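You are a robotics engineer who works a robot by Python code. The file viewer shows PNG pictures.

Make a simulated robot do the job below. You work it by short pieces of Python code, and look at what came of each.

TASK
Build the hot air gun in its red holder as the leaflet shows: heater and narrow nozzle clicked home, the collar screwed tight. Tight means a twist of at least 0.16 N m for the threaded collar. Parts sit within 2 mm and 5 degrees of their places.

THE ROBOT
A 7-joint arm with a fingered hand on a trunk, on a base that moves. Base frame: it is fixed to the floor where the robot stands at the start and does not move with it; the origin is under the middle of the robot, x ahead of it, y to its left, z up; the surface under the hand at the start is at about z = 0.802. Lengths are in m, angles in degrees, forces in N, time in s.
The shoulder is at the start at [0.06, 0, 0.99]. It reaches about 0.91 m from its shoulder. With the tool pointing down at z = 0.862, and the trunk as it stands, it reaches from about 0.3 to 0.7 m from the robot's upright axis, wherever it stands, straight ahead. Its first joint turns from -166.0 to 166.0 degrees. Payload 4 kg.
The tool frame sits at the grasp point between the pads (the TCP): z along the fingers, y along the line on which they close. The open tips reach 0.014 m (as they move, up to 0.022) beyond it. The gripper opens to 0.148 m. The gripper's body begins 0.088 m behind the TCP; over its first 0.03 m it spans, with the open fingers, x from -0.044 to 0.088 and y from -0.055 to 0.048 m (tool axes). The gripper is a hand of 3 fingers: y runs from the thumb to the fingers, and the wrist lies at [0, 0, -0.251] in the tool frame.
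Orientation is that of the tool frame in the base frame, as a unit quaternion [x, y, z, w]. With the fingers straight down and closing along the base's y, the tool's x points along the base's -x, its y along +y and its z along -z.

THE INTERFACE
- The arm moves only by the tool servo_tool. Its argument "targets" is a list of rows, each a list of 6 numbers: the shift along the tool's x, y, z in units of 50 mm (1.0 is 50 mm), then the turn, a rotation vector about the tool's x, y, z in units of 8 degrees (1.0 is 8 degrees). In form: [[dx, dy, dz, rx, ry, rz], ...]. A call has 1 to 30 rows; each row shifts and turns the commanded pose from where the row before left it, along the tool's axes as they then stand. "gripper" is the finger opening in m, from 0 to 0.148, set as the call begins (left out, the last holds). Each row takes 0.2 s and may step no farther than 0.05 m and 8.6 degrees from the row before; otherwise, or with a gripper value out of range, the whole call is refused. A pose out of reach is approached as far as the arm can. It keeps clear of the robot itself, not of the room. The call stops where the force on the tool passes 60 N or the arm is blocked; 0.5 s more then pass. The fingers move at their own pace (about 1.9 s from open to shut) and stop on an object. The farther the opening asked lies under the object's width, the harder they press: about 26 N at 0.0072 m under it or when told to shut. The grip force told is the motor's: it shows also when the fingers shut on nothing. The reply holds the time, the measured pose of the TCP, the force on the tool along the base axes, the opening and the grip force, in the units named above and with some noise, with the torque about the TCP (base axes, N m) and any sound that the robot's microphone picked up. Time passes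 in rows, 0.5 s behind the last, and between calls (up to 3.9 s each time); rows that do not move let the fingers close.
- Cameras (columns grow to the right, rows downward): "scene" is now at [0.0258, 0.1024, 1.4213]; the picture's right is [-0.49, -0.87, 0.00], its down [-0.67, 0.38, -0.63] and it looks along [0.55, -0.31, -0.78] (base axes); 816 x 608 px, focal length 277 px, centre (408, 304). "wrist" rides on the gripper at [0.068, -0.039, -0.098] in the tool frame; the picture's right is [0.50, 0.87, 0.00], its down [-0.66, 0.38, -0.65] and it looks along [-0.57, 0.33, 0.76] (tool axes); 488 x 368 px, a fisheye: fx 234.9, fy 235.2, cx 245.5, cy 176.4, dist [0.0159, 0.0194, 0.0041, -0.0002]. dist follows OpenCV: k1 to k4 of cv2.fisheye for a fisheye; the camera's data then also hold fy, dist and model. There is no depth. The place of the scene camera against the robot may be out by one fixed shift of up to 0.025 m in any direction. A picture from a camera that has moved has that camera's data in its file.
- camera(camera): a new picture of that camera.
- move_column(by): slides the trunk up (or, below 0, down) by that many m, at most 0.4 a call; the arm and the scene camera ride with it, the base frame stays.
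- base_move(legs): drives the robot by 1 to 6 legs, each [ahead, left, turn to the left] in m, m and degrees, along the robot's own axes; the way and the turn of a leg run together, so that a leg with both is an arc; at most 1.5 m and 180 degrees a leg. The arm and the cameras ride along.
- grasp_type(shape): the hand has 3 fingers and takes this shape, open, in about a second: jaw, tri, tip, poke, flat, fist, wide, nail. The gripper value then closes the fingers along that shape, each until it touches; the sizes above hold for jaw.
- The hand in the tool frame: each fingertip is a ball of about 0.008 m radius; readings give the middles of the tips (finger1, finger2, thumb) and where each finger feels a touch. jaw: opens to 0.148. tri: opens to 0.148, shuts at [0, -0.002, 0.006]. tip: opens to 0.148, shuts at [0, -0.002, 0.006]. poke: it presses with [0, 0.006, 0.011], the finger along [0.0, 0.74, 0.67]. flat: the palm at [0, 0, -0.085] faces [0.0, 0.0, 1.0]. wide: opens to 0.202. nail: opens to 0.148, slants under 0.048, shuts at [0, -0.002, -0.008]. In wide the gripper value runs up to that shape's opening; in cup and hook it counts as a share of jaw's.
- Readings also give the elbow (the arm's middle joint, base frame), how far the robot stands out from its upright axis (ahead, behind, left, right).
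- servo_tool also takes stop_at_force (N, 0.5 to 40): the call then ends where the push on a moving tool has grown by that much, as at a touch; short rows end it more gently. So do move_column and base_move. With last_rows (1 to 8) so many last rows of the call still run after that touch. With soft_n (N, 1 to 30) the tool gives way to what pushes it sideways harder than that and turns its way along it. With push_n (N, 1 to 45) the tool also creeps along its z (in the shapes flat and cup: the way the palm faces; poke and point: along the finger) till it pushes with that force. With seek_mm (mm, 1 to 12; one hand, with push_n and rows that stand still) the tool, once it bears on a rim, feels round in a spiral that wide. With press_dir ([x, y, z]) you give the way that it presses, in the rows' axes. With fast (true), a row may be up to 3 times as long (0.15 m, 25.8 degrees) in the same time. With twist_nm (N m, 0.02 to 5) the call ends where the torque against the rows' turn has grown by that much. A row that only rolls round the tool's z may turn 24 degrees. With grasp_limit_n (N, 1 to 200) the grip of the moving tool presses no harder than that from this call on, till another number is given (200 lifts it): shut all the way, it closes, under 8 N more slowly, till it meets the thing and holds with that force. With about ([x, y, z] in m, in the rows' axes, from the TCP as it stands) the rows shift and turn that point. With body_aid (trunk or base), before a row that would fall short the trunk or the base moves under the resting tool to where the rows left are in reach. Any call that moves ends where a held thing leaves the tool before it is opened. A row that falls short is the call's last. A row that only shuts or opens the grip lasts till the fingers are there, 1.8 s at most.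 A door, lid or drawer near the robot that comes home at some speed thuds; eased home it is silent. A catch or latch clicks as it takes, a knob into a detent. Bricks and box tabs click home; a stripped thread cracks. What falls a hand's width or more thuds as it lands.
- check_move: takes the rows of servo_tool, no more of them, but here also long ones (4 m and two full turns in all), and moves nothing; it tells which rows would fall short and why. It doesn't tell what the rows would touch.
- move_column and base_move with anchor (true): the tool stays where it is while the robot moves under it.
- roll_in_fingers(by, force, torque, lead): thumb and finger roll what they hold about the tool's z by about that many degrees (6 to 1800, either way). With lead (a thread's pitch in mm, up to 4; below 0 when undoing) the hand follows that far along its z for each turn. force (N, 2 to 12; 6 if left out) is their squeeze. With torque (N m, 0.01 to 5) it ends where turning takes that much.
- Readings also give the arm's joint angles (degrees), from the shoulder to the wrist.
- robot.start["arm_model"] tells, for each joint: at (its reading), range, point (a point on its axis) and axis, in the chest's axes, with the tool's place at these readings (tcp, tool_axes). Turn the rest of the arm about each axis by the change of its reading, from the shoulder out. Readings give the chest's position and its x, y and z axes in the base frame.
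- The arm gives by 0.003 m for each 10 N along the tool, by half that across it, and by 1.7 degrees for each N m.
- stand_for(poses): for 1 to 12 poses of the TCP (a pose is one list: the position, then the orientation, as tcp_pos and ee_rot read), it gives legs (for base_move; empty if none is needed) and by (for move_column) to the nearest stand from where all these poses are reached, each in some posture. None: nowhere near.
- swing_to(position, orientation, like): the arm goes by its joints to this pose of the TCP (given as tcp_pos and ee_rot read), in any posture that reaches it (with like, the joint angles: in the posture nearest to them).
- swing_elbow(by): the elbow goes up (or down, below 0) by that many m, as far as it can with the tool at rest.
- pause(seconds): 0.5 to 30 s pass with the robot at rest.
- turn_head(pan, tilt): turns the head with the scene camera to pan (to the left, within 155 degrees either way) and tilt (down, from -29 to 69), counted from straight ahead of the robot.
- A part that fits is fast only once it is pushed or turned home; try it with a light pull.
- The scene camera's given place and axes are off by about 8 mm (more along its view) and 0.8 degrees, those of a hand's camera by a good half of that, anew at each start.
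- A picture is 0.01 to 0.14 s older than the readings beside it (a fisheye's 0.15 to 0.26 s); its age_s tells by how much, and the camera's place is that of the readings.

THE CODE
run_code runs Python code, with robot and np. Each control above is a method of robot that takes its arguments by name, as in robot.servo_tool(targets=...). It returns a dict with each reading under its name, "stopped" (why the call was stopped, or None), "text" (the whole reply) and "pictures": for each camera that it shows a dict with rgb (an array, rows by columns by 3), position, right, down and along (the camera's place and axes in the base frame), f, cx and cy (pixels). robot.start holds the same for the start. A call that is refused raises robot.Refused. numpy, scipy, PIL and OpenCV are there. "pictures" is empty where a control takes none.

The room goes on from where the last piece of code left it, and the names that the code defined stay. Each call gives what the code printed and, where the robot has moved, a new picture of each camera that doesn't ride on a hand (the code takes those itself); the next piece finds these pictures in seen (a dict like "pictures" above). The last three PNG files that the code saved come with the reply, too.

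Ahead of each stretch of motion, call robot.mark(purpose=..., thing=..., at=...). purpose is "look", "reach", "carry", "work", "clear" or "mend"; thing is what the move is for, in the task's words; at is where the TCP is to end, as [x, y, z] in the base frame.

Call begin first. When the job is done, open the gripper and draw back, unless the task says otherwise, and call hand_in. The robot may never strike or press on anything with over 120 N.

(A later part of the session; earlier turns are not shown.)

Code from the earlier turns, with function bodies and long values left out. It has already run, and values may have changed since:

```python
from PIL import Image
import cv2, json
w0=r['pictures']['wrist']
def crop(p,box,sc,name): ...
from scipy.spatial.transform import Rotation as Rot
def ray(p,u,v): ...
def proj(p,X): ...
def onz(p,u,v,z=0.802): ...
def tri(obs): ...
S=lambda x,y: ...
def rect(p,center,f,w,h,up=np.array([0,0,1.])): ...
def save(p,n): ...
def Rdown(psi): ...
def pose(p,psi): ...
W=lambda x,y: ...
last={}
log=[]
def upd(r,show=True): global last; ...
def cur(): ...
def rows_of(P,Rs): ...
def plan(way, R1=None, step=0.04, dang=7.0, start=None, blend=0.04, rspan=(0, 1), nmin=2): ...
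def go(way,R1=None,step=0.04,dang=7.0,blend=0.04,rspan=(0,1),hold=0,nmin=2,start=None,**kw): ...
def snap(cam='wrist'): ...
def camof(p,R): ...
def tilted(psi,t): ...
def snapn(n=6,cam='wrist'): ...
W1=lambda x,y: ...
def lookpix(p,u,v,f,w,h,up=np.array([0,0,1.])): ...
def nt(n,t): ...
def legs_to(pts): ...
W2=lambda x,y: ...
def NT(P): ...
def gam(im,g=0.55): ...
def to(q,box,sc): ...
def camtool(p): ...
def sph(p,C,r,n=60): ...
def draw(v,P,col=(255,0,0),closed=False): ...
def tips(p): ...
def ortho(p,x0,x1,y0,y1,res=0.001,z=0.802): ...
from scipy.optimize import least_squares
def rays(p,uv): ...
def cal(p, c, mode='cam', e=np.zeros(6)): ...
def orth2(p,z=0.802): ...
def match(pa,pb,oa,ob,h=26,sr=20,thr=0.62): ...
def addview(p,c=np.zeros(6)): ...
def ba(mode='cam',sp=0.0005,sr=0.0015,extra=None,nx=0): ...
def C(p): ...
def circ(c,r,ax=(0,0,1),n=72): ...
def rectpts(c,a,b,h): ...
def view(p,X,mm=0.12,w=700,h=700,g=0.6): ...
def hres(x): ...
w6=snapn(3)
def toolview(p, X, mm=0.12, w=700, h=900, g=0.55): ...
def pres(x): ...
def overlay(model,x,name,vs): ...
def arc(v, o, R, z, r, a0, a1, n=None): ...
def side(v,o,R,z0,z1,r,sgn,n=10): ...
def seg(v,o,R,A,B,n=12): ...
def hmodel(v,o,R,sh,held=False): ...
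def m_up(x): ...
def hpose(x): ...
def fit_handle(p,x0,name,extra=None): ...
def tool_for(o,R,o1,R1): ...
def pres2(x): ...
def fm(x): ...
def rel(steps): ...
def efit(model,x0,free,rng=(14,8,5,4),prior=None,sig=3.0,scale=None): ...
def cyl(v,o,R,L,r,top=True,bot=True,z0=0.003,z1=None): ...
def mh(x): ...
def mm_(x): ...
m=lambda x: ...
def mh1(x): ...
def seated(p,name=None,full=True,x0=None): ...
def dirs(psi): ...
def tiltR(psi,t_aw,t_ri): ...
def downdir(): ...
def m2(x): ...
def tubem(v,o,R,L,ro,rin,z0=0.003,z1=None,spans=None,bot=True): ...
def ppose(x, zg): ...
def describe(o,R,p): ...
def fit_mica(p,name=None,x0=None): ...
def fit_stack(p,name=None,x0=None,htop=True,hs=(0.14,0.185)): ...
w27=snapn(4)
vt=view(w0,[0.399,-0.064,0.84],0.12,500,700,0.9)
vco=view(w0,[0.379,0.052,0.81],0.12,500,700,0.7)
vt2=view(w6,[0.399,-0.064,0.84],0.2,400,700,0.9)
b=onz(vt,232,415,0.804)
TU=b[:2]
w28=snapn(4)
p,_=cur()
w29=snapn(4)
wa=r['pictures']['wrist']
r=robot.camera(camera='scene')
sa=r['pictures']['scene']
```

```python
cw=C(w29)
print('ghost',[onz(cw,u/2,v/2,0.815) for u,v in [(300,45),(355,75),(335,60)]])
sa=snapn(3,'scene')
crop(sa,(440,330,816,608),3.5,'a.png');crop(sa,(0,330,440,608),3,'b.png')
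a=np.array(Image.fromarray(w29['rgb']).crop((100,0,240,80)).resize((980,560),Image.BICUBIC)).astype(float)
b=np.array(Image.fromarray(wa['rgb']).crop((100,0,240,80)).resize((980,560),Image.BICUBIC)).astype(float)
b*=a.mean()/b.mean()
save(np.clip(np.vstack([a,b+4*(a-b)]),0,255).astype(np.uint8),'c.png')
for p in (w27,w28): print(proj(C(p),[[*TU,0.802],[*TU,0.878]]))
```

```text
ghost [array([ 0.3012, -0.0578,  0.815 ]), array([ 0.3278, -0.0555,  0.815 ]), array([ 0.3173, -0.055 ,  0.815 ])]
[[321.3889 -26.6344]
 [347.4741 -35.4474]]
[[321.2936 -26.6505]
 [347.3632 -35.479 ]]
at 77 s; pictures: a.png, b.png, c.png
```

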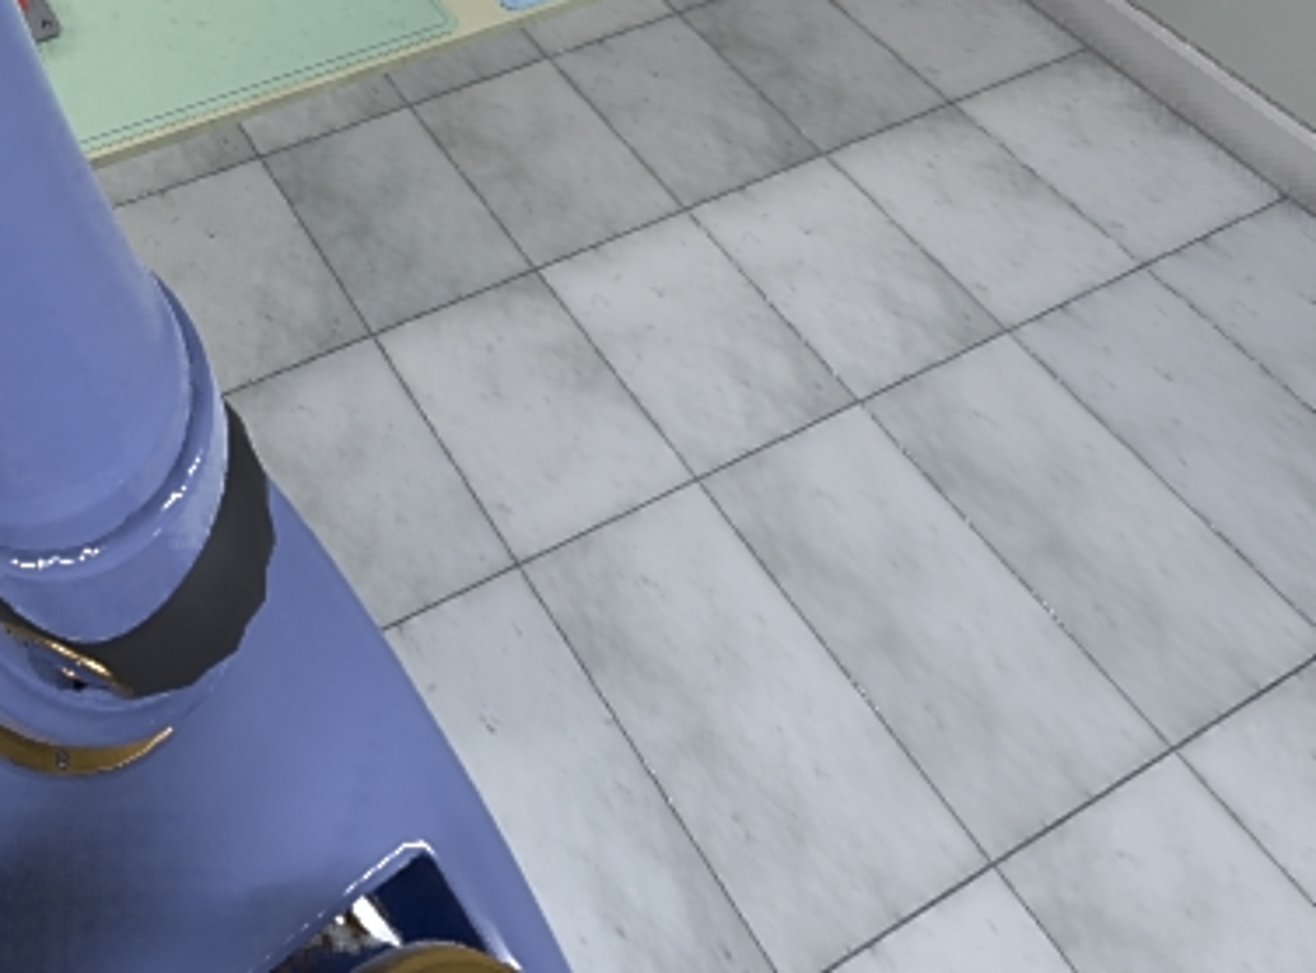

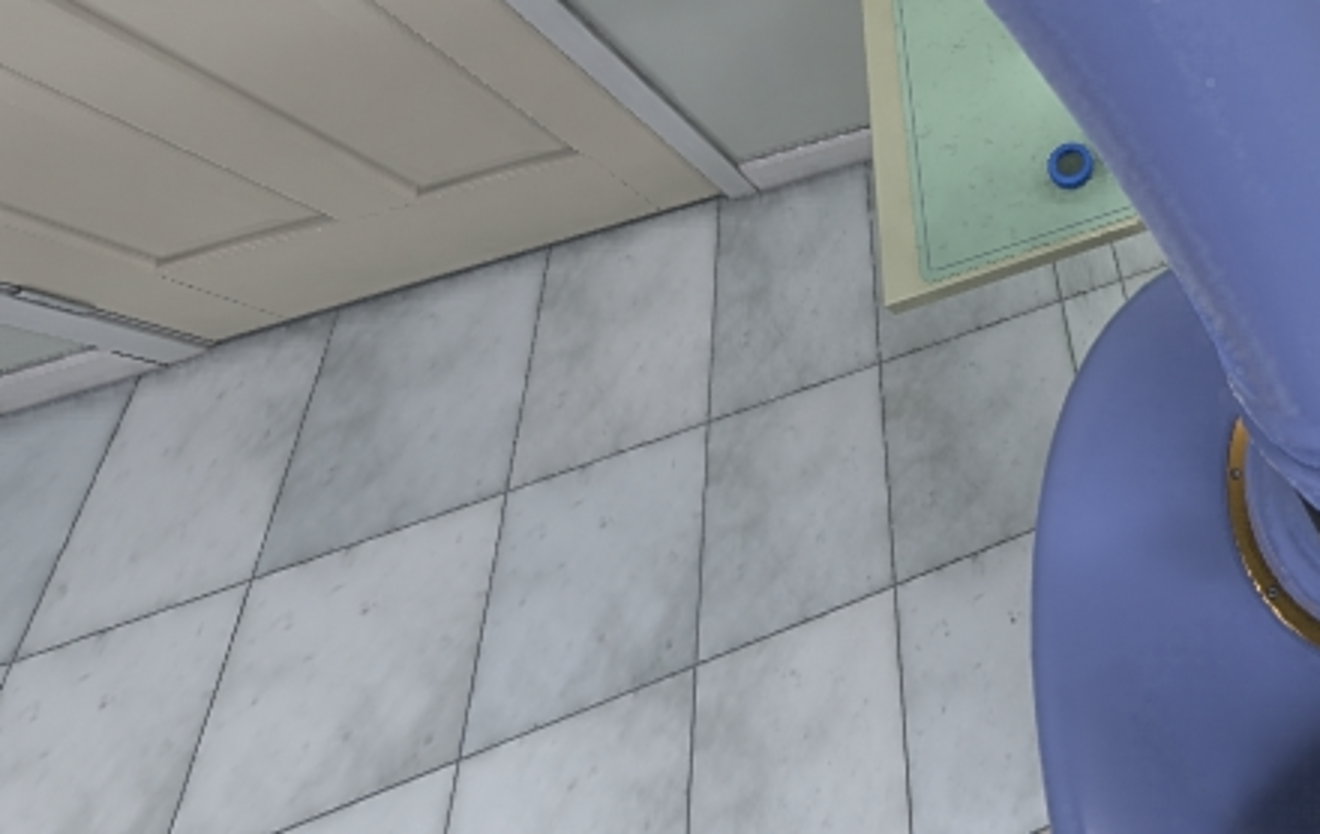

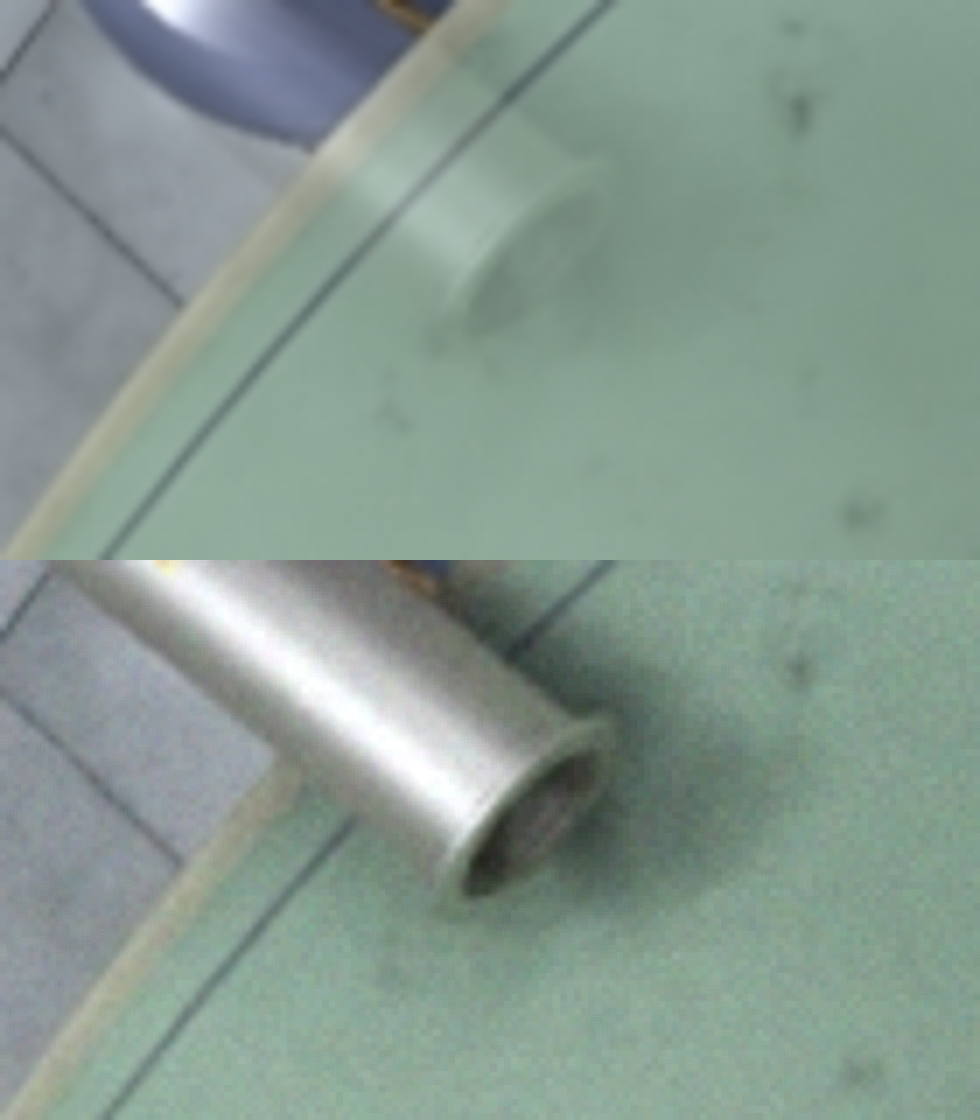

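```python
tgt=[0.33,0.40,0.80]
rows=plan([[0.41,0.0,0.95],[0.38,0.30,0.95],[0.33,0.40,0.90],tgt],Rdown(-110),step=0.03,blend=0.05)+[[0]*6]
print(len(rows),robot.check_move(targets=rows)['text'])
```

```text
23 every row is in reach
fingertips at the last pose, as now bent (base frame): [[0.356, 0.405, 0.793], [0.315, 0.369, 0.793], [0.306, 0.423, 0.793]]
at 77 s; pictures: scene
```

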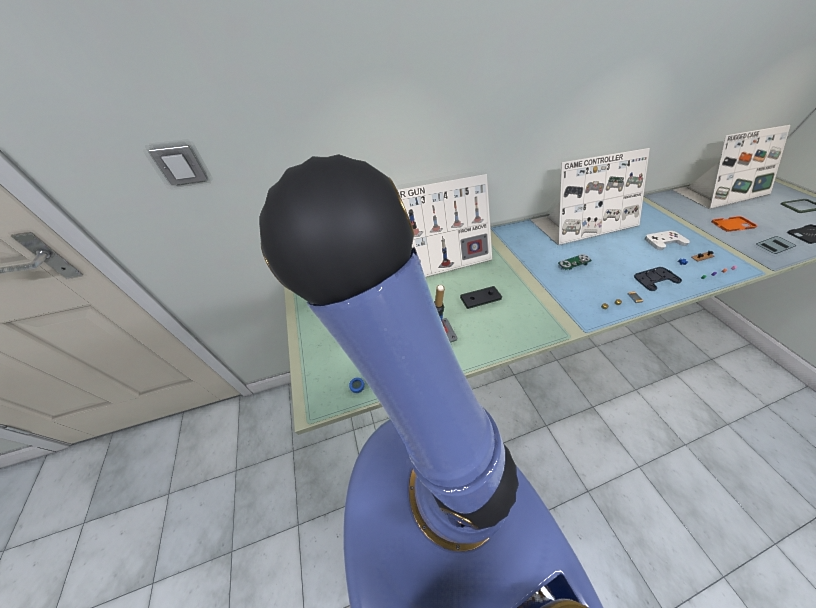

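```python
robot.mark(purpose='mend',thing='look for the fallen steel tube',at=tgt)
upd(robot.servo_tool(targets=rows,gripper=0.148,grasp_limit_n=200))
r=robot.camera(camera='wrist');w30=snapn(3)
crop(w30,(0,0,488,368),2.5,'a.png')
v=view(w30,[0.2,-0.05,0.05],0.8,1200,900,0.7);save(v,'b.png')
```

```text
t 81.9 tcp [0.3259, 0.3988, 0.799] z [-0.0017 -0.007  -1.    ] psi -109.9 F [0.4, -0.2, 0.1] M [-0.01, 0.01, -0.04] open 0.1472 ff 0.1 STOP None
    fingertips: [[0.0709, 0.0408, 0.0063], [-0.0711, 0.0407, 0.006], [-0.0001, -0.082, 0.006]] | joint angles: [-93.4, 56.8, -44.6, 99.0, 52.3, 47.9, 68.8] | joints allow a turn about the tool's z of: [110.0, -320.0] | robot x, y, heading: [-0.0003, 0.0035, -4.8]
at 82 s; pictures: scene, a.png, b.png
```

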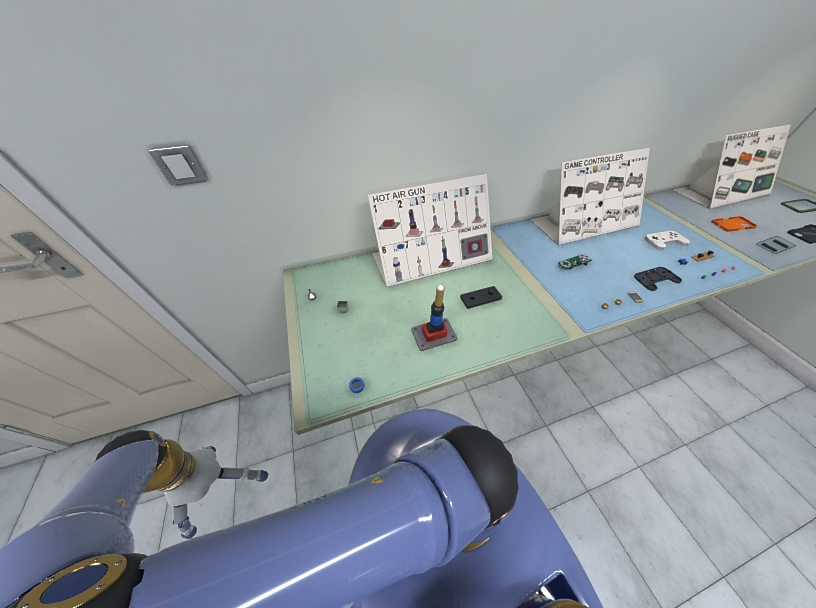

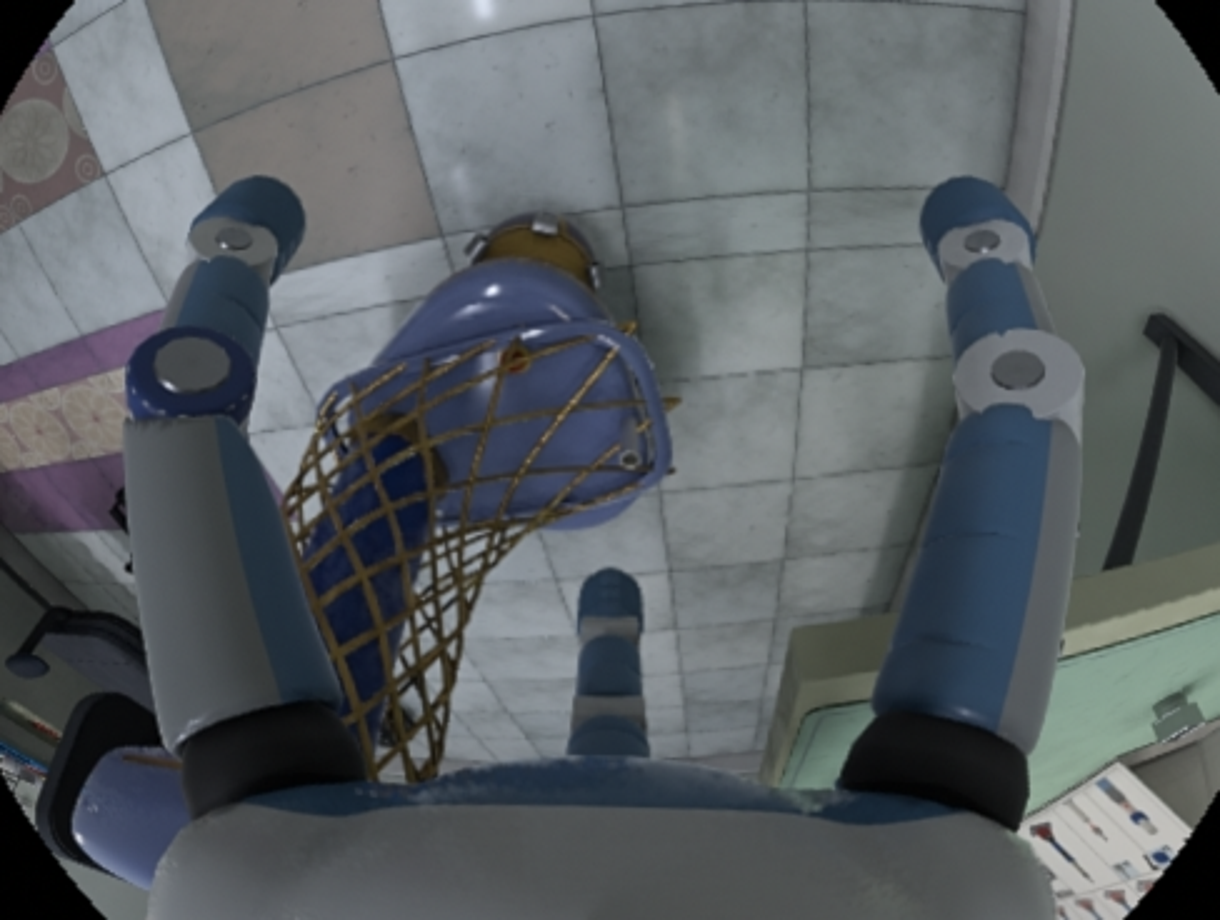

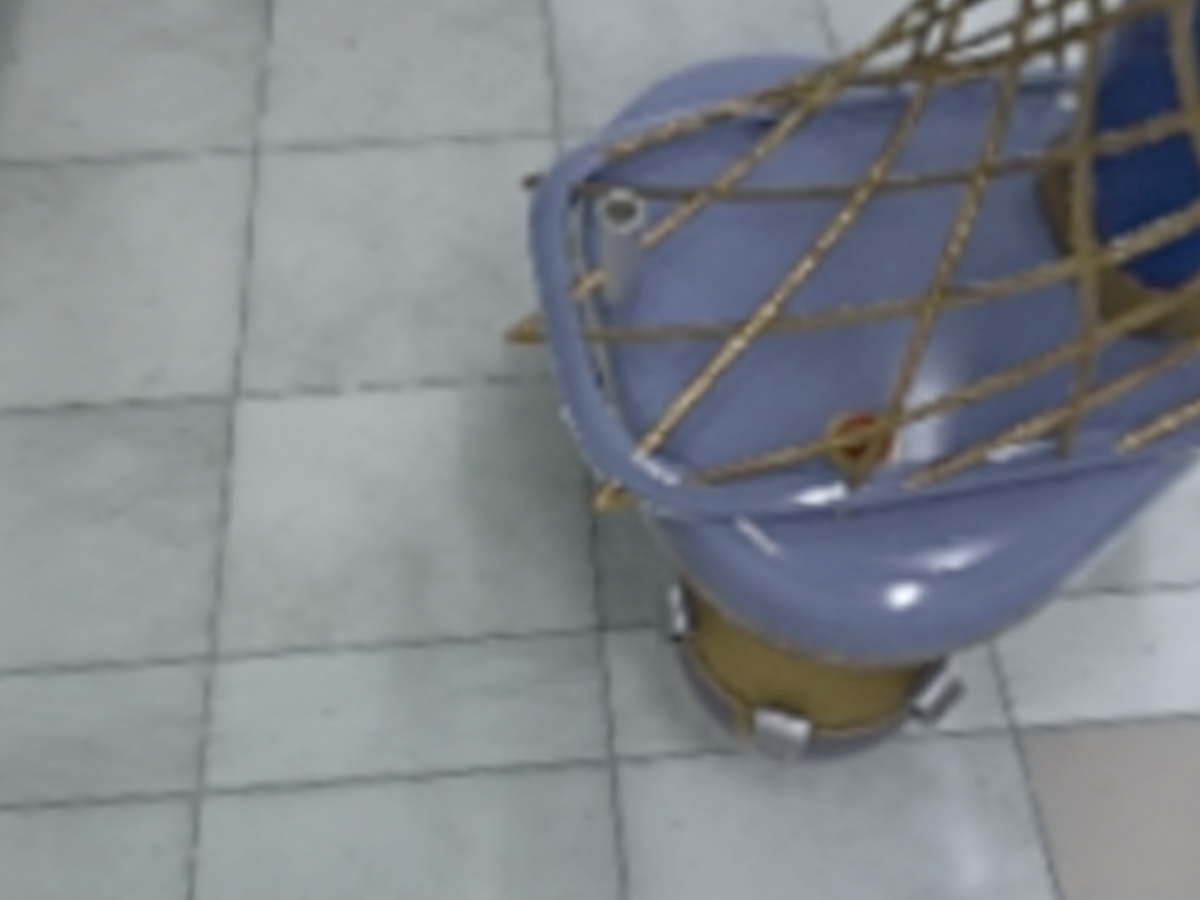

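```python
print(last['text'])
w30=snapn(10)
v=view(w30,[0.2,-0.05,0.05],0.8,1200,900,0.7)
o,d=ray(v,621,255)
v2=rect(C(w30),o+d*0.8,4000,800,800);v2['rgb']=gam(v2['rgb'],0.8);save(v2,'a.png')
for z in (0.25,0.28,0.31,0.34,0.37): print(z,onz(v,622,210,z),onz(v,620,300,z-0.076))
v3=rect(C(w30),[0.05,0.0,0.5],700,1100,1000);v3['rgb']=gam(v3['rgb'],0.7);save(v3,'b.png')
```

```text
clock: 81.9
tcp_pos: [0.3259, 0.3988, 0.799]
ee_rot: [0.939, 0.343, -0.002, 0.003]
wrist_force: [0.4, -0.2, 0.1]
moment: [-0.01, 0.01, -0.04]
opening: 0.1472
finger_force: 0.1
shape: jaw
fingertips: [[0.0709, 0.0408, 0.0063], [-0.0711, 0.0407, 0.006], [-0.0001, -0.082, 0.006]]
joint angles: [-93.4, 56.8, -44.6, 99.0, 52.3, 47.9, 68.8]
elbow: [0.0959, 0.292, 1.2502]
joints allow a turn about the tool's z of: [110.0, -320.0]
trunk travel left (down, up): [-0.524, 0.066]
robot x, y, heading: [-0.0003, 0.0035, -4.8]
stands out: [0.379, 0.288, 0.53, 0.273]
chest position: [0.0028, 0.0009, 1.0898]
chest axes: [[0.9964, -0.085, 0.0], [0.085, 0.9964, -0.0003], [0.0, 0.0003, 1.0]]
head pan, tilt: [-25.0, 50.0]
0.25 [ 0.1654 -0.1135  0.25  ] [ 0.171  -0.0962  0.174 ]
0.28 [ 0.174  -0.0866  0.28  ] [ 0.1785 -0.0728  0.204 ]
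0.31 [ 0.1827 -0.0597  0.31  ] [ 0.186  -0.0494  0.234 ]
0.34 [ 0.1913 -0.0328  0.34  ] [ 0.1935 -0.026   0.264 ]
0.37 [ 0.1999 -0.0058  0.37  ] [ 0.201  -0.0026  0.294 ]
at 82 s; pictures: a.png, b.png
```

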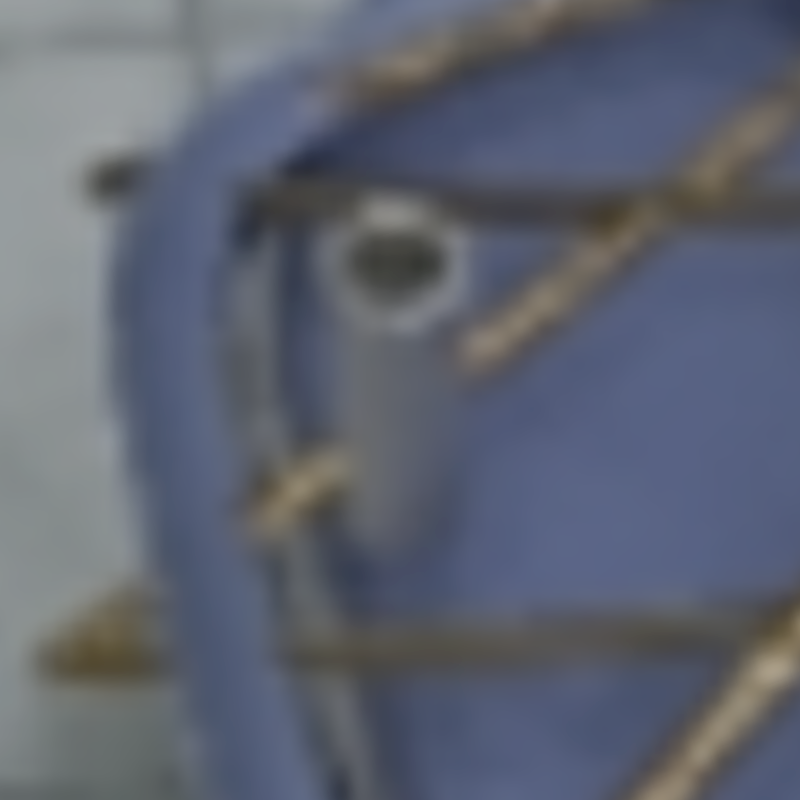

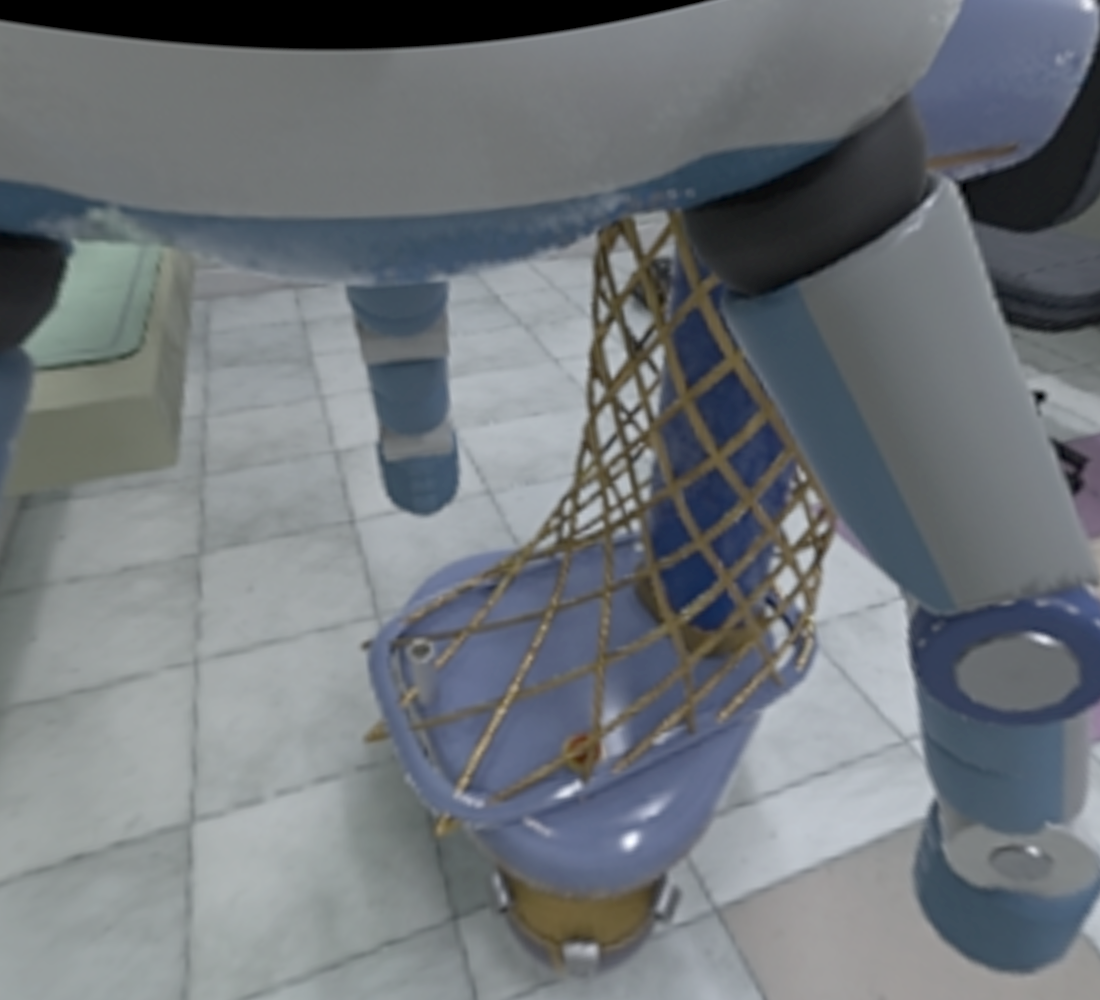

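```python
print('in first picture at',proj(C(w0),[[0.19,-0.035,0.34],[0.19,-0.035,0.27]]), 'in w29',proj(C(w29),[[0.19,-0.035,0.34],[0.19,-0.035,0.27]]))
def toolR(az,t,psi):
    # wrist displaced toward azimuth az by tilt t; camera heading psi before tilting
    v=-np.array([np.cos(np.radians(az)),np.sin(np.radians(az)),0])*t
    return Rot.from_rotvec(np.cross([0,0,-1.],v),degrees=True)*Rdown(psi)
def longrow(p1,R1,start=None):
    p,R=start or cur(); return rows_of([p,np.array(p1,float)],[R,R1])
import time
for az,t in [(0,0),(-40,15),(-40,30),(0,30),(-80,30),(-30,45),(-30,70)]:
    R1=toolR(az,t,-170)
    t0=time.time()
    try:
        way=[cur()[0],np.array([0.5,0.1,0.55]),np.array([0.45,-0.1,0.42]),np.array([0.19,-0.035,0.325])]
        rr=rows_of(way,[cur()[1],Rdown(-150),R1,R1])
        print(az,t,robot.check_move(targets=rr)['text'],round(time.time()-t0,1))
    except Exception as e: print(az,t,e)
```

```text
in first picture at [[288.9575 -13.4134]
 [285.5345 -12.0341]] in w29 [[188.1683 -22.7885]
 [193.6791 -20.5054]]
0 0 would fall short: row 3 (row 3: joint 2, 5 at its end (1 is at the shoulder); short by 0.054 m and 0.0 degrees; the last pose is in reach with the trunk moved by -0.05 m; with body_aid the robot looks for a place from which the rows are in reach)
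fingertips at the last pose, as now bent (base frame): [[0.242, -0.096, 0.317], [0.109, -0.048, 0.318], [0.217, 0.044, 0.318]] 1.0
-40 15 would fall short: row 3 (row 3: joint 2 at its end (1 is at the shoulder); short by 0.034 m and 0.0 degrees; the last pose is in reach with the trunk moved by -0.05 m; with body_aid the robot looks for a place from which the rows are in reach)
fingertips at the last pose, as now bent (base frame): [[0.239, -0.093, 0.297], [0.109, -0.048, 0.332], [0.217, 0.044, 0.325]] 0.7
-40 30 would fall short: row 2, 3 (row 2: joint 2 at its end (1 is at the shoulder); short by 0.033 m and 5.0 degrees; the last pose is in reach with the trunk moved by -0.05 m; with body_aid the robot looks for a place from which the rows are in reach)
fingertips at the last pose, as now bent (base frame): [[0.232, -0.087, 0.278], [0.112, -0.05, 0.345], [0.218, 0.043, 0.333]] 0.9
0 30 would fall short: row 2, 3 (row 2: joint 2 at its end (1 is at the shoulder); short by 0.042 m and 6.0 degrees; the last pose is in reach with the trunk moved by -0.05 m; with body_aid the robot looks for a place from which the rows are in reach)
fingertips at the last pose, as now bent (base frame): [[0.232, -0.096, 0.292], [0.117, -0.048, 0.359], [0.211, 0.044, 0.305]] 1.0
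-80 30 would fall short: row 3 (row 3: joint 2 at its end (1 is at the shoulder); short by 0.092 m and 0.0 degrees; the last pose is in reach with the trunk moved by -0.05 m; with body_aid the robot looks for a place from which the rows are in reach)
fingertips at the last pose, as now bent (base frame): [[0.24, -0.084, 0.283], [0.108, -0.045, 0.319], [0.219, 0.037, 0.354]] 1.0
-30 45 would fall short: row 2, 3 (row 2: joint 2 at its end (1 is at the shoulder); short by 0.086 m and 17.0 degrees; no clear posture reaches the last pose from here; it does with the base 0.0 m ahead and 0.1 to the left and the trunk moved by -0.15; with body_aid the robot looks for a place from which the rows are in reach)
fingertips at the last pose, as now bent (base frame): [[0.219, -0.083, 0.265], [0.121, -0.055, 0.364], [0.217, 0.044, 0.33]] 1.5
-30 70 would fall short: row 2, 3 (row 2: joint 2 at its end (1 is at the shoulder); short by 0.133 m and 39.0 degrees; no clear posture reaches the last pose from here; it does with the base -0.071 m ahead and 0.071 to the left and the trunk moved by -0.3; with body_aid the robot looks for a place from which the rows are in reach)
fingertips at the last pose, as now bent (base frame): [[0.193, -0.068, 0.249], [0.14, -0.066, 0.381], [0.221, 0.042, 0.335]] 0.9
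at 82 s; pictures: scene
```

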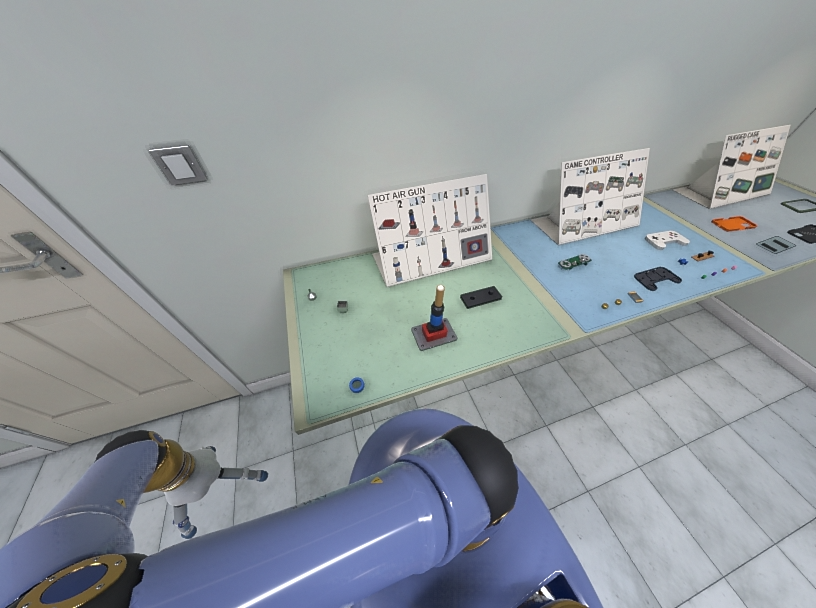

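```python
robot.mark(purpose='mend',thing='floor behind, to back off for the steel tube',at=last['tcp_pos'])
upd(robot.turn_head(pan=155,tilt=55))
s5=snapn(1,'scene')
im=s5['rgb'].copy()
for c in [(0,0),(-0.2,0.02),(-0.4,0.04)]:
    q=proj(s5,[[c[0]+0.31*np.cos(a),c[1]+0.31*np.sin(a),0] for a in np.linspace(0,6.283,40)]); cv2.polylines(im,[q.astype(np.int32)],False,(255,0,0))
save(im,'a.png')
```

```text
t 85.0 tcp [0.3258, 0.3988, 0.7993] z [-0.0024 -0.0051 -1.    ] psi -109.9 F [-0.7, 0.2, -0.7] M [-0.01, -0.01, 0.01] open 0.1472 ff 0.1 STOP None
    fingertips: [[0.0709, 0.0408, 0.0063], [-0.0711, 0.0407, 0.006], [-0.0001, -0.082, 0.006]] | joint angles: [-93.5, 56.7, -44.6, 99.1, 52.3, 47.9, 68.7] | robot x, y, heading: [-0.0003, 0.0035, -4.8]
at 85 s; pictures: scene, a.png
```

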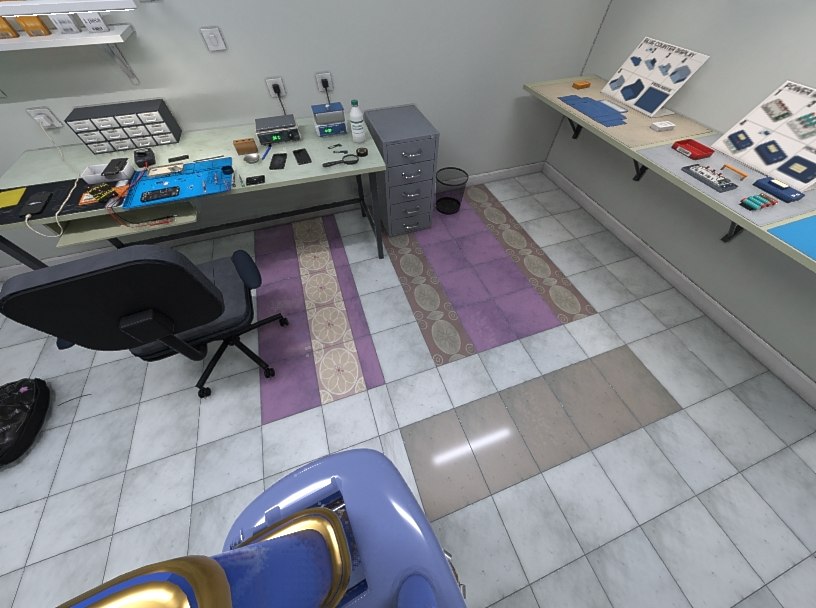

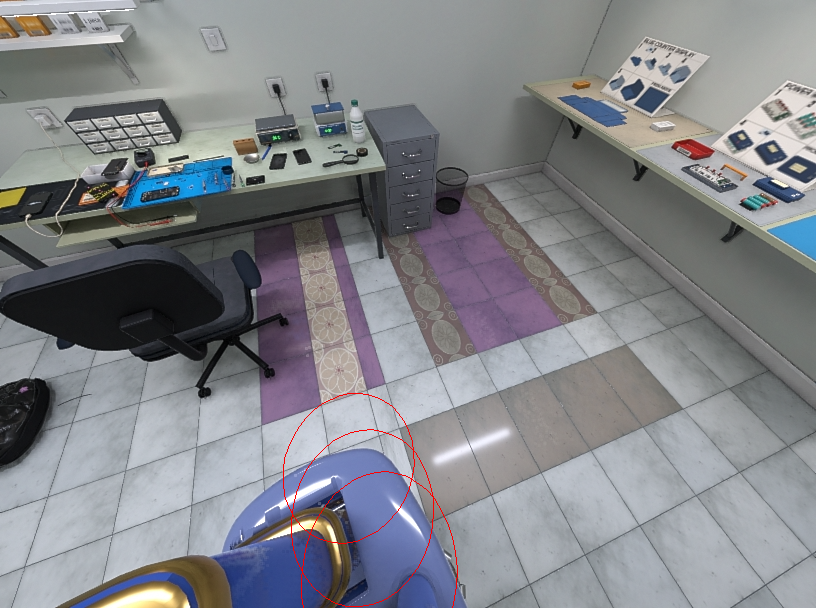

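```python
for n,(u,v),zs in [('back top right',(165,250),(0.95,1.05,1.15)),('back top mid',(90,252),(0.95,1.05,1.15)),('back low right',(218,310),(0.6,0.7,0.8)),('back low mid',(130,347),(0.6,0.7,0.8)),('bracket',(198,358),(0.35,0.45)),('caster',(205,393),(0.03,)),('caster2',(270,374),(0.03,)),('hub',(232,336),(0.1,)),('bag',(45,400),(0.05,))]:
    print(n,[onz(s5,u,v,z).round(2).tolist() for z in zs])
print(onz(C(w30),30/2.5,660/2.5,0.65),tri([(C(w30),25/2.5,665/2.5),(s5,247,268)]))
```

```text
back top right [[-0.98, -0.11, 0.95], [-0.83, -0.05, 1.05], [-0.68, 0.0, 1.15]]
back top mid [[-1.08, -0.29, 0.95], [-0.91, -0.2, 1.05], [-0.74, -0.12, 1.15]]
back low right [[-1.03, -0.14, 0.6], [-0.93, -0.1, 0.7], [-0.83, -0.06, 0.8]]
back low mid [[-1.02, -0.44, 0.6], [-0.92, -0.37, 0.7], [-0.82, -0.3, 0.8]]
bracket [[-1.05, -0.35, 0.35], [-0.97, -0.31, 0.45]]
caster [[-1.07, -0.5, 0.03]]
caster2 [[-1.0, -0.17, 0.03]]
hub [[-1.3, -0.29, 0.1]]
bag [[-1.43, -1.21, 0.05]]
[-0.8838  0.1165  0.65  ] (array([-1.2113,  0.0166,  0.598 ]), [0.0106, 0.0106])
at 85 s; pictures: none, as the robot has not moved
```

```python
robot.mark(purpose='mend',thing='steel tube on the base deck',at=[-0.13,0.05,0.33])
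upd(robot.turn_head(pan=-25,tilt=55))
upd(robot.base_move(legs=[[-0.33,0.05,0]],stop_at_force=30))
w31=snapn(6)
def B2W(P,pose=None):
    x,y,h=pose or last['robot x, y, heading']; return np.array([x,y,0])+Rot.from_euler('z',h,degrees=True).apply(P)
def W2B(P,pose=None):
    x,y,h=pose or last['robot x, y, heading']; return Rot.from_euler('z',-h,degrees=True).apply(np.array(P)-[x,y,0])
tb=W2B([0.191,-0.033,0.31],w30['robot x, y, heading']);print(tb)
ims=[]
for p in (w30,w31):
    v=rect(C(p),B2W(tb,p['robot x, y, heading']),3000,700,800);ims.append(gam(v['rgb'],0.8))
save(np.hstack(ims),'a.png')
```

```text
t 88.1 tcp [0.3258, 0.3988, 0.7993] z [-0.0024 -0.0051 -1.    ] psi -109.9 F [0.4, 0.1, 0.1] M [0.0, 0.0, 0.0] open 0.1472 ff 0.0 STOP None
    fingertips: [[0.0709, 0.0408, 0.0063], [-0.0711, 0.0407, 0.006], [-0.0001, -0.082, 0.006]] | joint angles: [-93.5, 56.7, -44.6, 99.1, 52.3, 47.9, 68.7] | robot x, y, heading: [-0.0003, 0.0035, -4.8]
t 95.2 tcp [0.0029, 0.477, 0.7997] z [-0.0024 -0.0051 -1.    ] psi -109.9 F [0.1, 0.7, -0.4] M [-0.01, 0.0, -0.01] open 0.1472 ff 0.0 STOP None
    fingertips: [[0.0709, 0.0408, 0.0063], [-0.0711, 0.0407, 0.006], [-0.0001, -0.082, 0.006]] | joint angles: [-93.5, 56.7, -44.6, 99.1, 52.3, 47.9, 68.7] | robot x, y, heading: [-0.3205, 0.0753, -4.4]
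[ 0.1937 -0.0204  0.31  ]
at 95 s; pictures: scene, a.png
```

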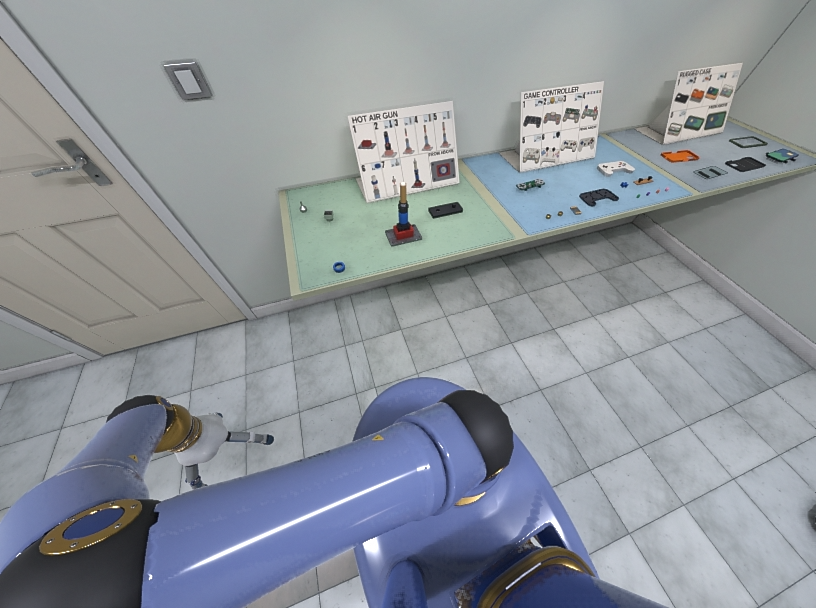

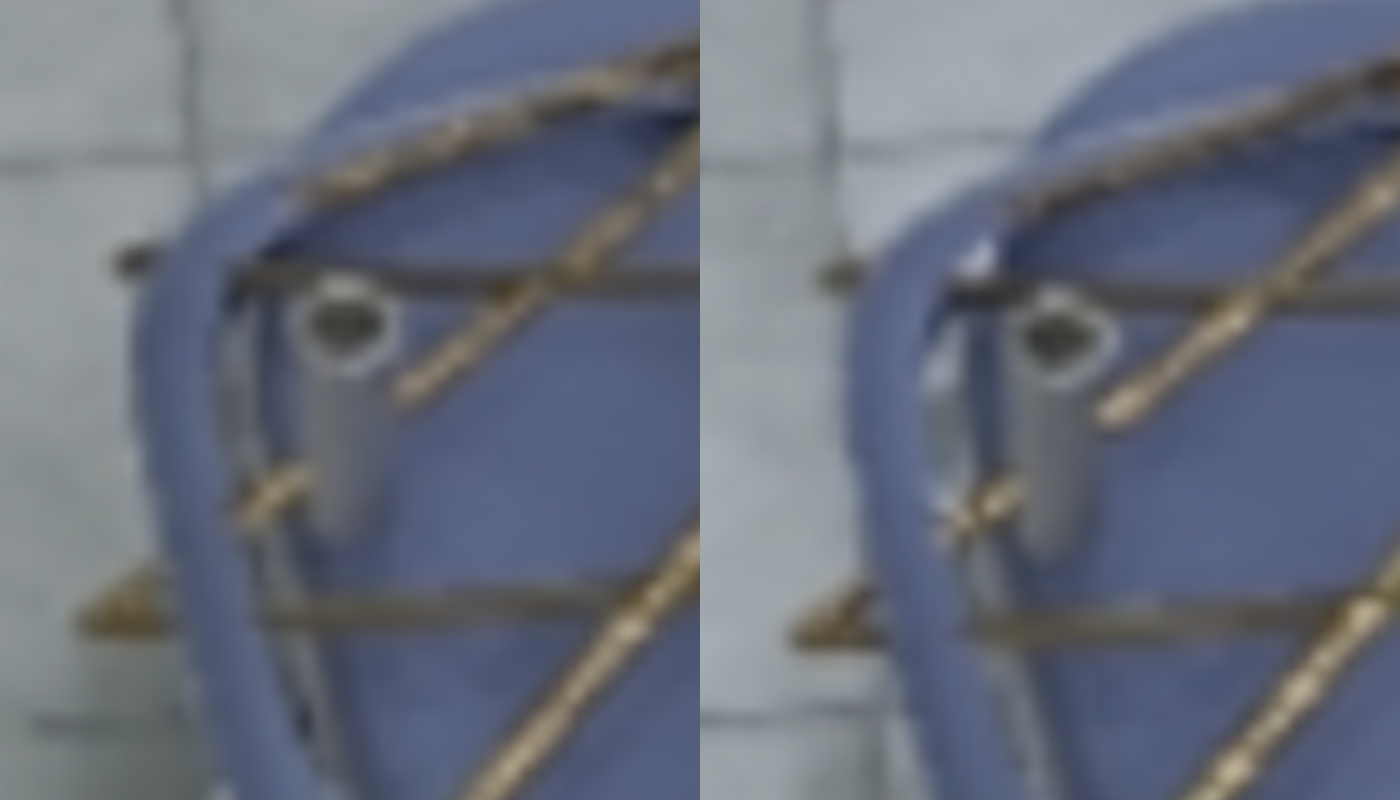

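```python
AM=robot.start['arm_model']
def fk(q):
    T=np.eye(4);pts=[]
    for i in range(7):
        a=np.array(AM['axis'][i]);pt=np.array(AM['point'][i]);Rm=Rot.from_rotvec(a/np.linalg.norm(a)*np.radians(q[i]-AM['at'][i])).as_matrix()
        pts.append(T[:3,:3]@pt+T[:3,3])
        D=np.eye(4);D[:3,:3]=Rm;D[:3,3]=pt-Rm@pt;T=T@D
    return T[:3,:3]@AM['tcp']+T[:3,3],Rot.from_matrix(T[:3,:3]@np.array(AM['tool_axes']).T),pts
lo,hi=np.array(AM['range']).T
def ik(p,R,q0,w=0.0003):
    def res(q):
        pp,RR,_=fk(q);return np.r_[(pp-p)*10,(RR.inv()*R).as_rotvec()*3,(q-q0)*w]
    s=least_squares(res,np.clip(q0,lo+.1,hi-.1),bounds=(lo,hi));return s.x,np.linalg.norm(s.fun[:6])
print(fk(last['joint angles'])[0]+[0,0,1.0898],W2B(last['tcp_pos']))
for zc in (1.02,0.97,0.92):
  for az,t in [(0,0),(0,12)]:
    for q0 in ([-40,105,-30,100,60,-30,60],[0,105,0,100,0,-30,30],[40,105,30,100,-40,-30,30]):
        q,e=ik(np.array([0.194,-0.02,0.325-zc]),toolR(az,t,-150),np.array(q0,float))
        pts=fk(q)[2];print(zc,az,t,q.round(0),round(e,3),'elbow',(pts[3]+[0,0,zc]).round(2),'wrist',(pts[5]+[0,0,zc]).round(2))
```

```text
[0.2875 0.4233 0.8006] [0.2916 0.4253 0.7997]
1.02 0 0 [ 11. 112.   1. 104.   1. -36.  78.] 0.0 elbow [ 0.35 -0.06  0.86] wrist [ 0.19 -0.02  0.58]
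1.02 0 0 [ 26. 113.   7. 104.  10. -38.  53.] 0.0 elbow [ 0.33 -0.13  0.85] wrist [ 0.19 -0.02  0.58]
1.02 0 0 [ 35. 115.  10. 104.  14. -40.  40.] 0.0 elbow [ 0.3  -0.16  0.85] wrist [ 0.19 -0.02  0.58]
1.02 0 12 [ 13. 110.   4.  98.  22. -17.  56.] 0.0 elbow [ 0.36 -0.07  0.87] wrist [ 0.25 -0.02  0.57]
1.02 0 12 [ 15. 110.   4.  98.  25. -18.  51.] 0.0 elbow [ 0.35 -0.08  0.87] wrist [ 0.25 -0.02  0.57]
1.02 0 12 [ 13. 110.   3.  98.  21. -17.  57.] 0.0 elbow [ 0.36 -0.06  0.87] wrist [ 0.25 -0.02  0.57]
0.97 0 0 [ 11. 105.   1. 115.   1. -40.  78.] 0.0 elbow [ 0.37 -0.06  0.85] wrist [ 0.19 -0.02  0.58]
0.97 0 0 [ 26. 106.   7. 115.  10. -42.  54.] 0.0 elbow [ 0.34 -0.13  0.84] wrist [ 0.19 -0.02  0.58]
0.97 0 0 [ 36. 108.  10. 115.  14. -44.  41.] 0.0 elbow [ 0.32 -0.18  0.83] wrist [ 0.19 -0.02  0.58]
0.97 0 12 [ 14. 102.   4. 109.  20. -21.  58.] 0.0 elbow [ 0.37 -0.07  0.86] wrist [ 0.25 -0.02  0.57]
0.97 0 12 [ 16. 102.   5. 109.  24. -22.  52.] 0.0 elbow [ 0.37 -0.09  0.86] wrist [ 0.25 -0.02  0.57]
0.97 0 12 [ 15. 102.   5. 109.  21. -21.  55.] 0.0 elbow [ 0.37 -0.08  0.86] wrist [ 0.25 -0.02  0.57]
0.92 0 0 [ 11.  98.   1. 125.   1. -43.  78.] 0.0 elbow [ 0.38 -0.06  0.84] wrist [ 0.19 -0.02  0.58]
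0.92 0 0 [ 26.  99.   7. 125.  10. -44.  55.] 0.0 elbow [ 0.36 -0.14  0.83] wrist [ 0.19 -0.02  0.58]
0.92 0 0 [ 36. 101.  11. 125.  15. -47.  42.] 0.0 elbow [ 0.33 -0.18  0.82] wrist [ 0.19 -0.02  0.58]
0.92 0 12 [ 14.  94.   4. 119.  19. -23.  59.] 0.0 elbow [ 0.38 -0.08  0.86] wrist [ 0.25 -0.02  0.57]
0.92 0 12 [ 17.  94.   6. 119.  23. -24.  53.] 0.0 elbow [ 0.38 -0.09  0.86] wrist [ 0.25 -0.02  0.57]
0.92 0 12 [ 16.  94.   5. 119.  22. -23.  55.] 0.0 elbow [ 0.38 -0.09  0.86] wrist [ 0.25 -0.02  0.57]
at 95 s; pictures: none, as the robot has not moved
```

```python
zc=1.02
pw=np.array([0.30,-0.02,0.43]);Rw=toolR(0,0,-165)
qw,e=ik(pw-[0,0,zc],Rw,np.array([5,100,0,85,0,-10,80.]));print(qw.round(1),e)
q0=np.array(last['joint angles'])
for s_ in np.linspace(0,1,9):
    pp,RR,pts=fk(q0+(qw-q0)*s_);print(round(s_,2),'tcp',(pp+[0,0,zc]).round(2),'z',RR.apply([0,0,1]).round(2),'wrist',(pts[5]+[0,0,zc]).round(2),'elbow',(pts[3]+[0,0,zc]).round(2))
```

```text
[  9.4  88.8   3.2 115.    7.9 -24.   88.4] 0.00011064956298119524
0.0 tcp [0.29 0.42 0.73] z [-0.   -0.01 -1.  ] wrist [0.29 0.42 0.98] elbow [0.07 0.3  1.18]
0.12 tcp [0.36 0.34 0.68] z [ 0.05 -0.11 -0.99] wrist [0.35 0.37 0.93] elbow [0.13 0.3  1.16]
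0.25 tcp [0.41 0.25 0.63] z [ 0.06 -0.2  -0.98] wrist [0.39 0.3  0.87] elbow [0.2  0.29 1.14]
0.38 tcp [0.42 0.16 0.58] z [ 0.04 -0.26 -0.97] wrist [0.41 0.22 0.83] elbow [0.26 0.26 1.11]
0.5 tcp [0.42 0.08 0.54] z [ 0.01 -0.28 -0.96] wrist [0.41 0.15 0.78] elbow [0.31 0.21 1.09]
0.62 tcp [0.39 0.02 0.51] z [-0.03 -0.26 -0.96] wrist [0.4  0.09 0.75] elbow [0.36 0.16 1.06]
0.75 tcp [ 0.36 -0.02  0.47] z [-0.05 -0.2  -0.98] wrist [0.37 0.04 0.72] elbow [0.39 0.09 1.04]
0.88 tcp [ 0.32 -0.03  0.45] z [-0.05 -0.11 -0.99] wrist [ 0.33 -0.    0.7 ] elbow [0.4  0.02 1.01]
1.0 tcp [ 0.3  -0.02  0.43] z [-0.  0. -1.] wrist [ 0.3  -0.02  0.68] elbow [ 0.39 -0.05  0.99]
at 95 s; pictures: none, as the robot has not moved
```

```python
def Rb(): return Rot.from_euler('z',last['robot x, y, heading'][2],degrees=True)
upd(robot.move_column(by=-0.07))
try:
    upd(robot.swing_to(position=[float(x) for x in B2W(pw)],orientation=[float(x) for x in (Rb()*Rw).as_quat()],like=[float(x) for x in qw]))
except Exception as e: print('refused',e)
w32=snapn(6)
crop(w32,(0,0,488,368),2.5,'a.png')
save(view(w32,B2W([0.194,-0.02,0.31]),0.18,900,900,0.8),'b.png')
```

```text
t 96.6 tcp [0.0035, 0.4769, 0.7284] z [-0.0024 -0.0051 -1.    ] psi -109.9 F [-1.0, -0.7, -0.5] M [0.0, 0.01, 0.0] open 0.1472 ff 0.1 STOP None
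    fingertips: [[0.0709, 0.0408, 0.0063], [-0.0711, 0.0407, 0.006], [-0.0001, -0.082, 0.006]] | joint angles: [-93.5, 56.8, -44.7, 99.0, 52.5, 47.9, 68.6] | robot x, y, heading: [-0.3205, 0.0753, -4.4]
t 99.7 tcp [-0.0215, 0.0332, 0.431] z [-0.0003 -0.002  -1.    ] psi -169.7 F [0.1, 0.8, -0.6] M [0.02, -0.05, -0.03] open 0.1472 ff 0.1 STOP None
    fingertips: [[0.0709, 0.0408, 0.0063], [-0.0711, 0.0407, 0.006], [-0.0001, -0.082, 0.006]] | joint angles: [10.2, 88.1, 3.8, 115.8, 9.5, -24.2, 85.9] | robot x, y, heading: [-0.3205, 0.0753, -4.4]
at 100 s; pictures: scene, a.png, b.png
```

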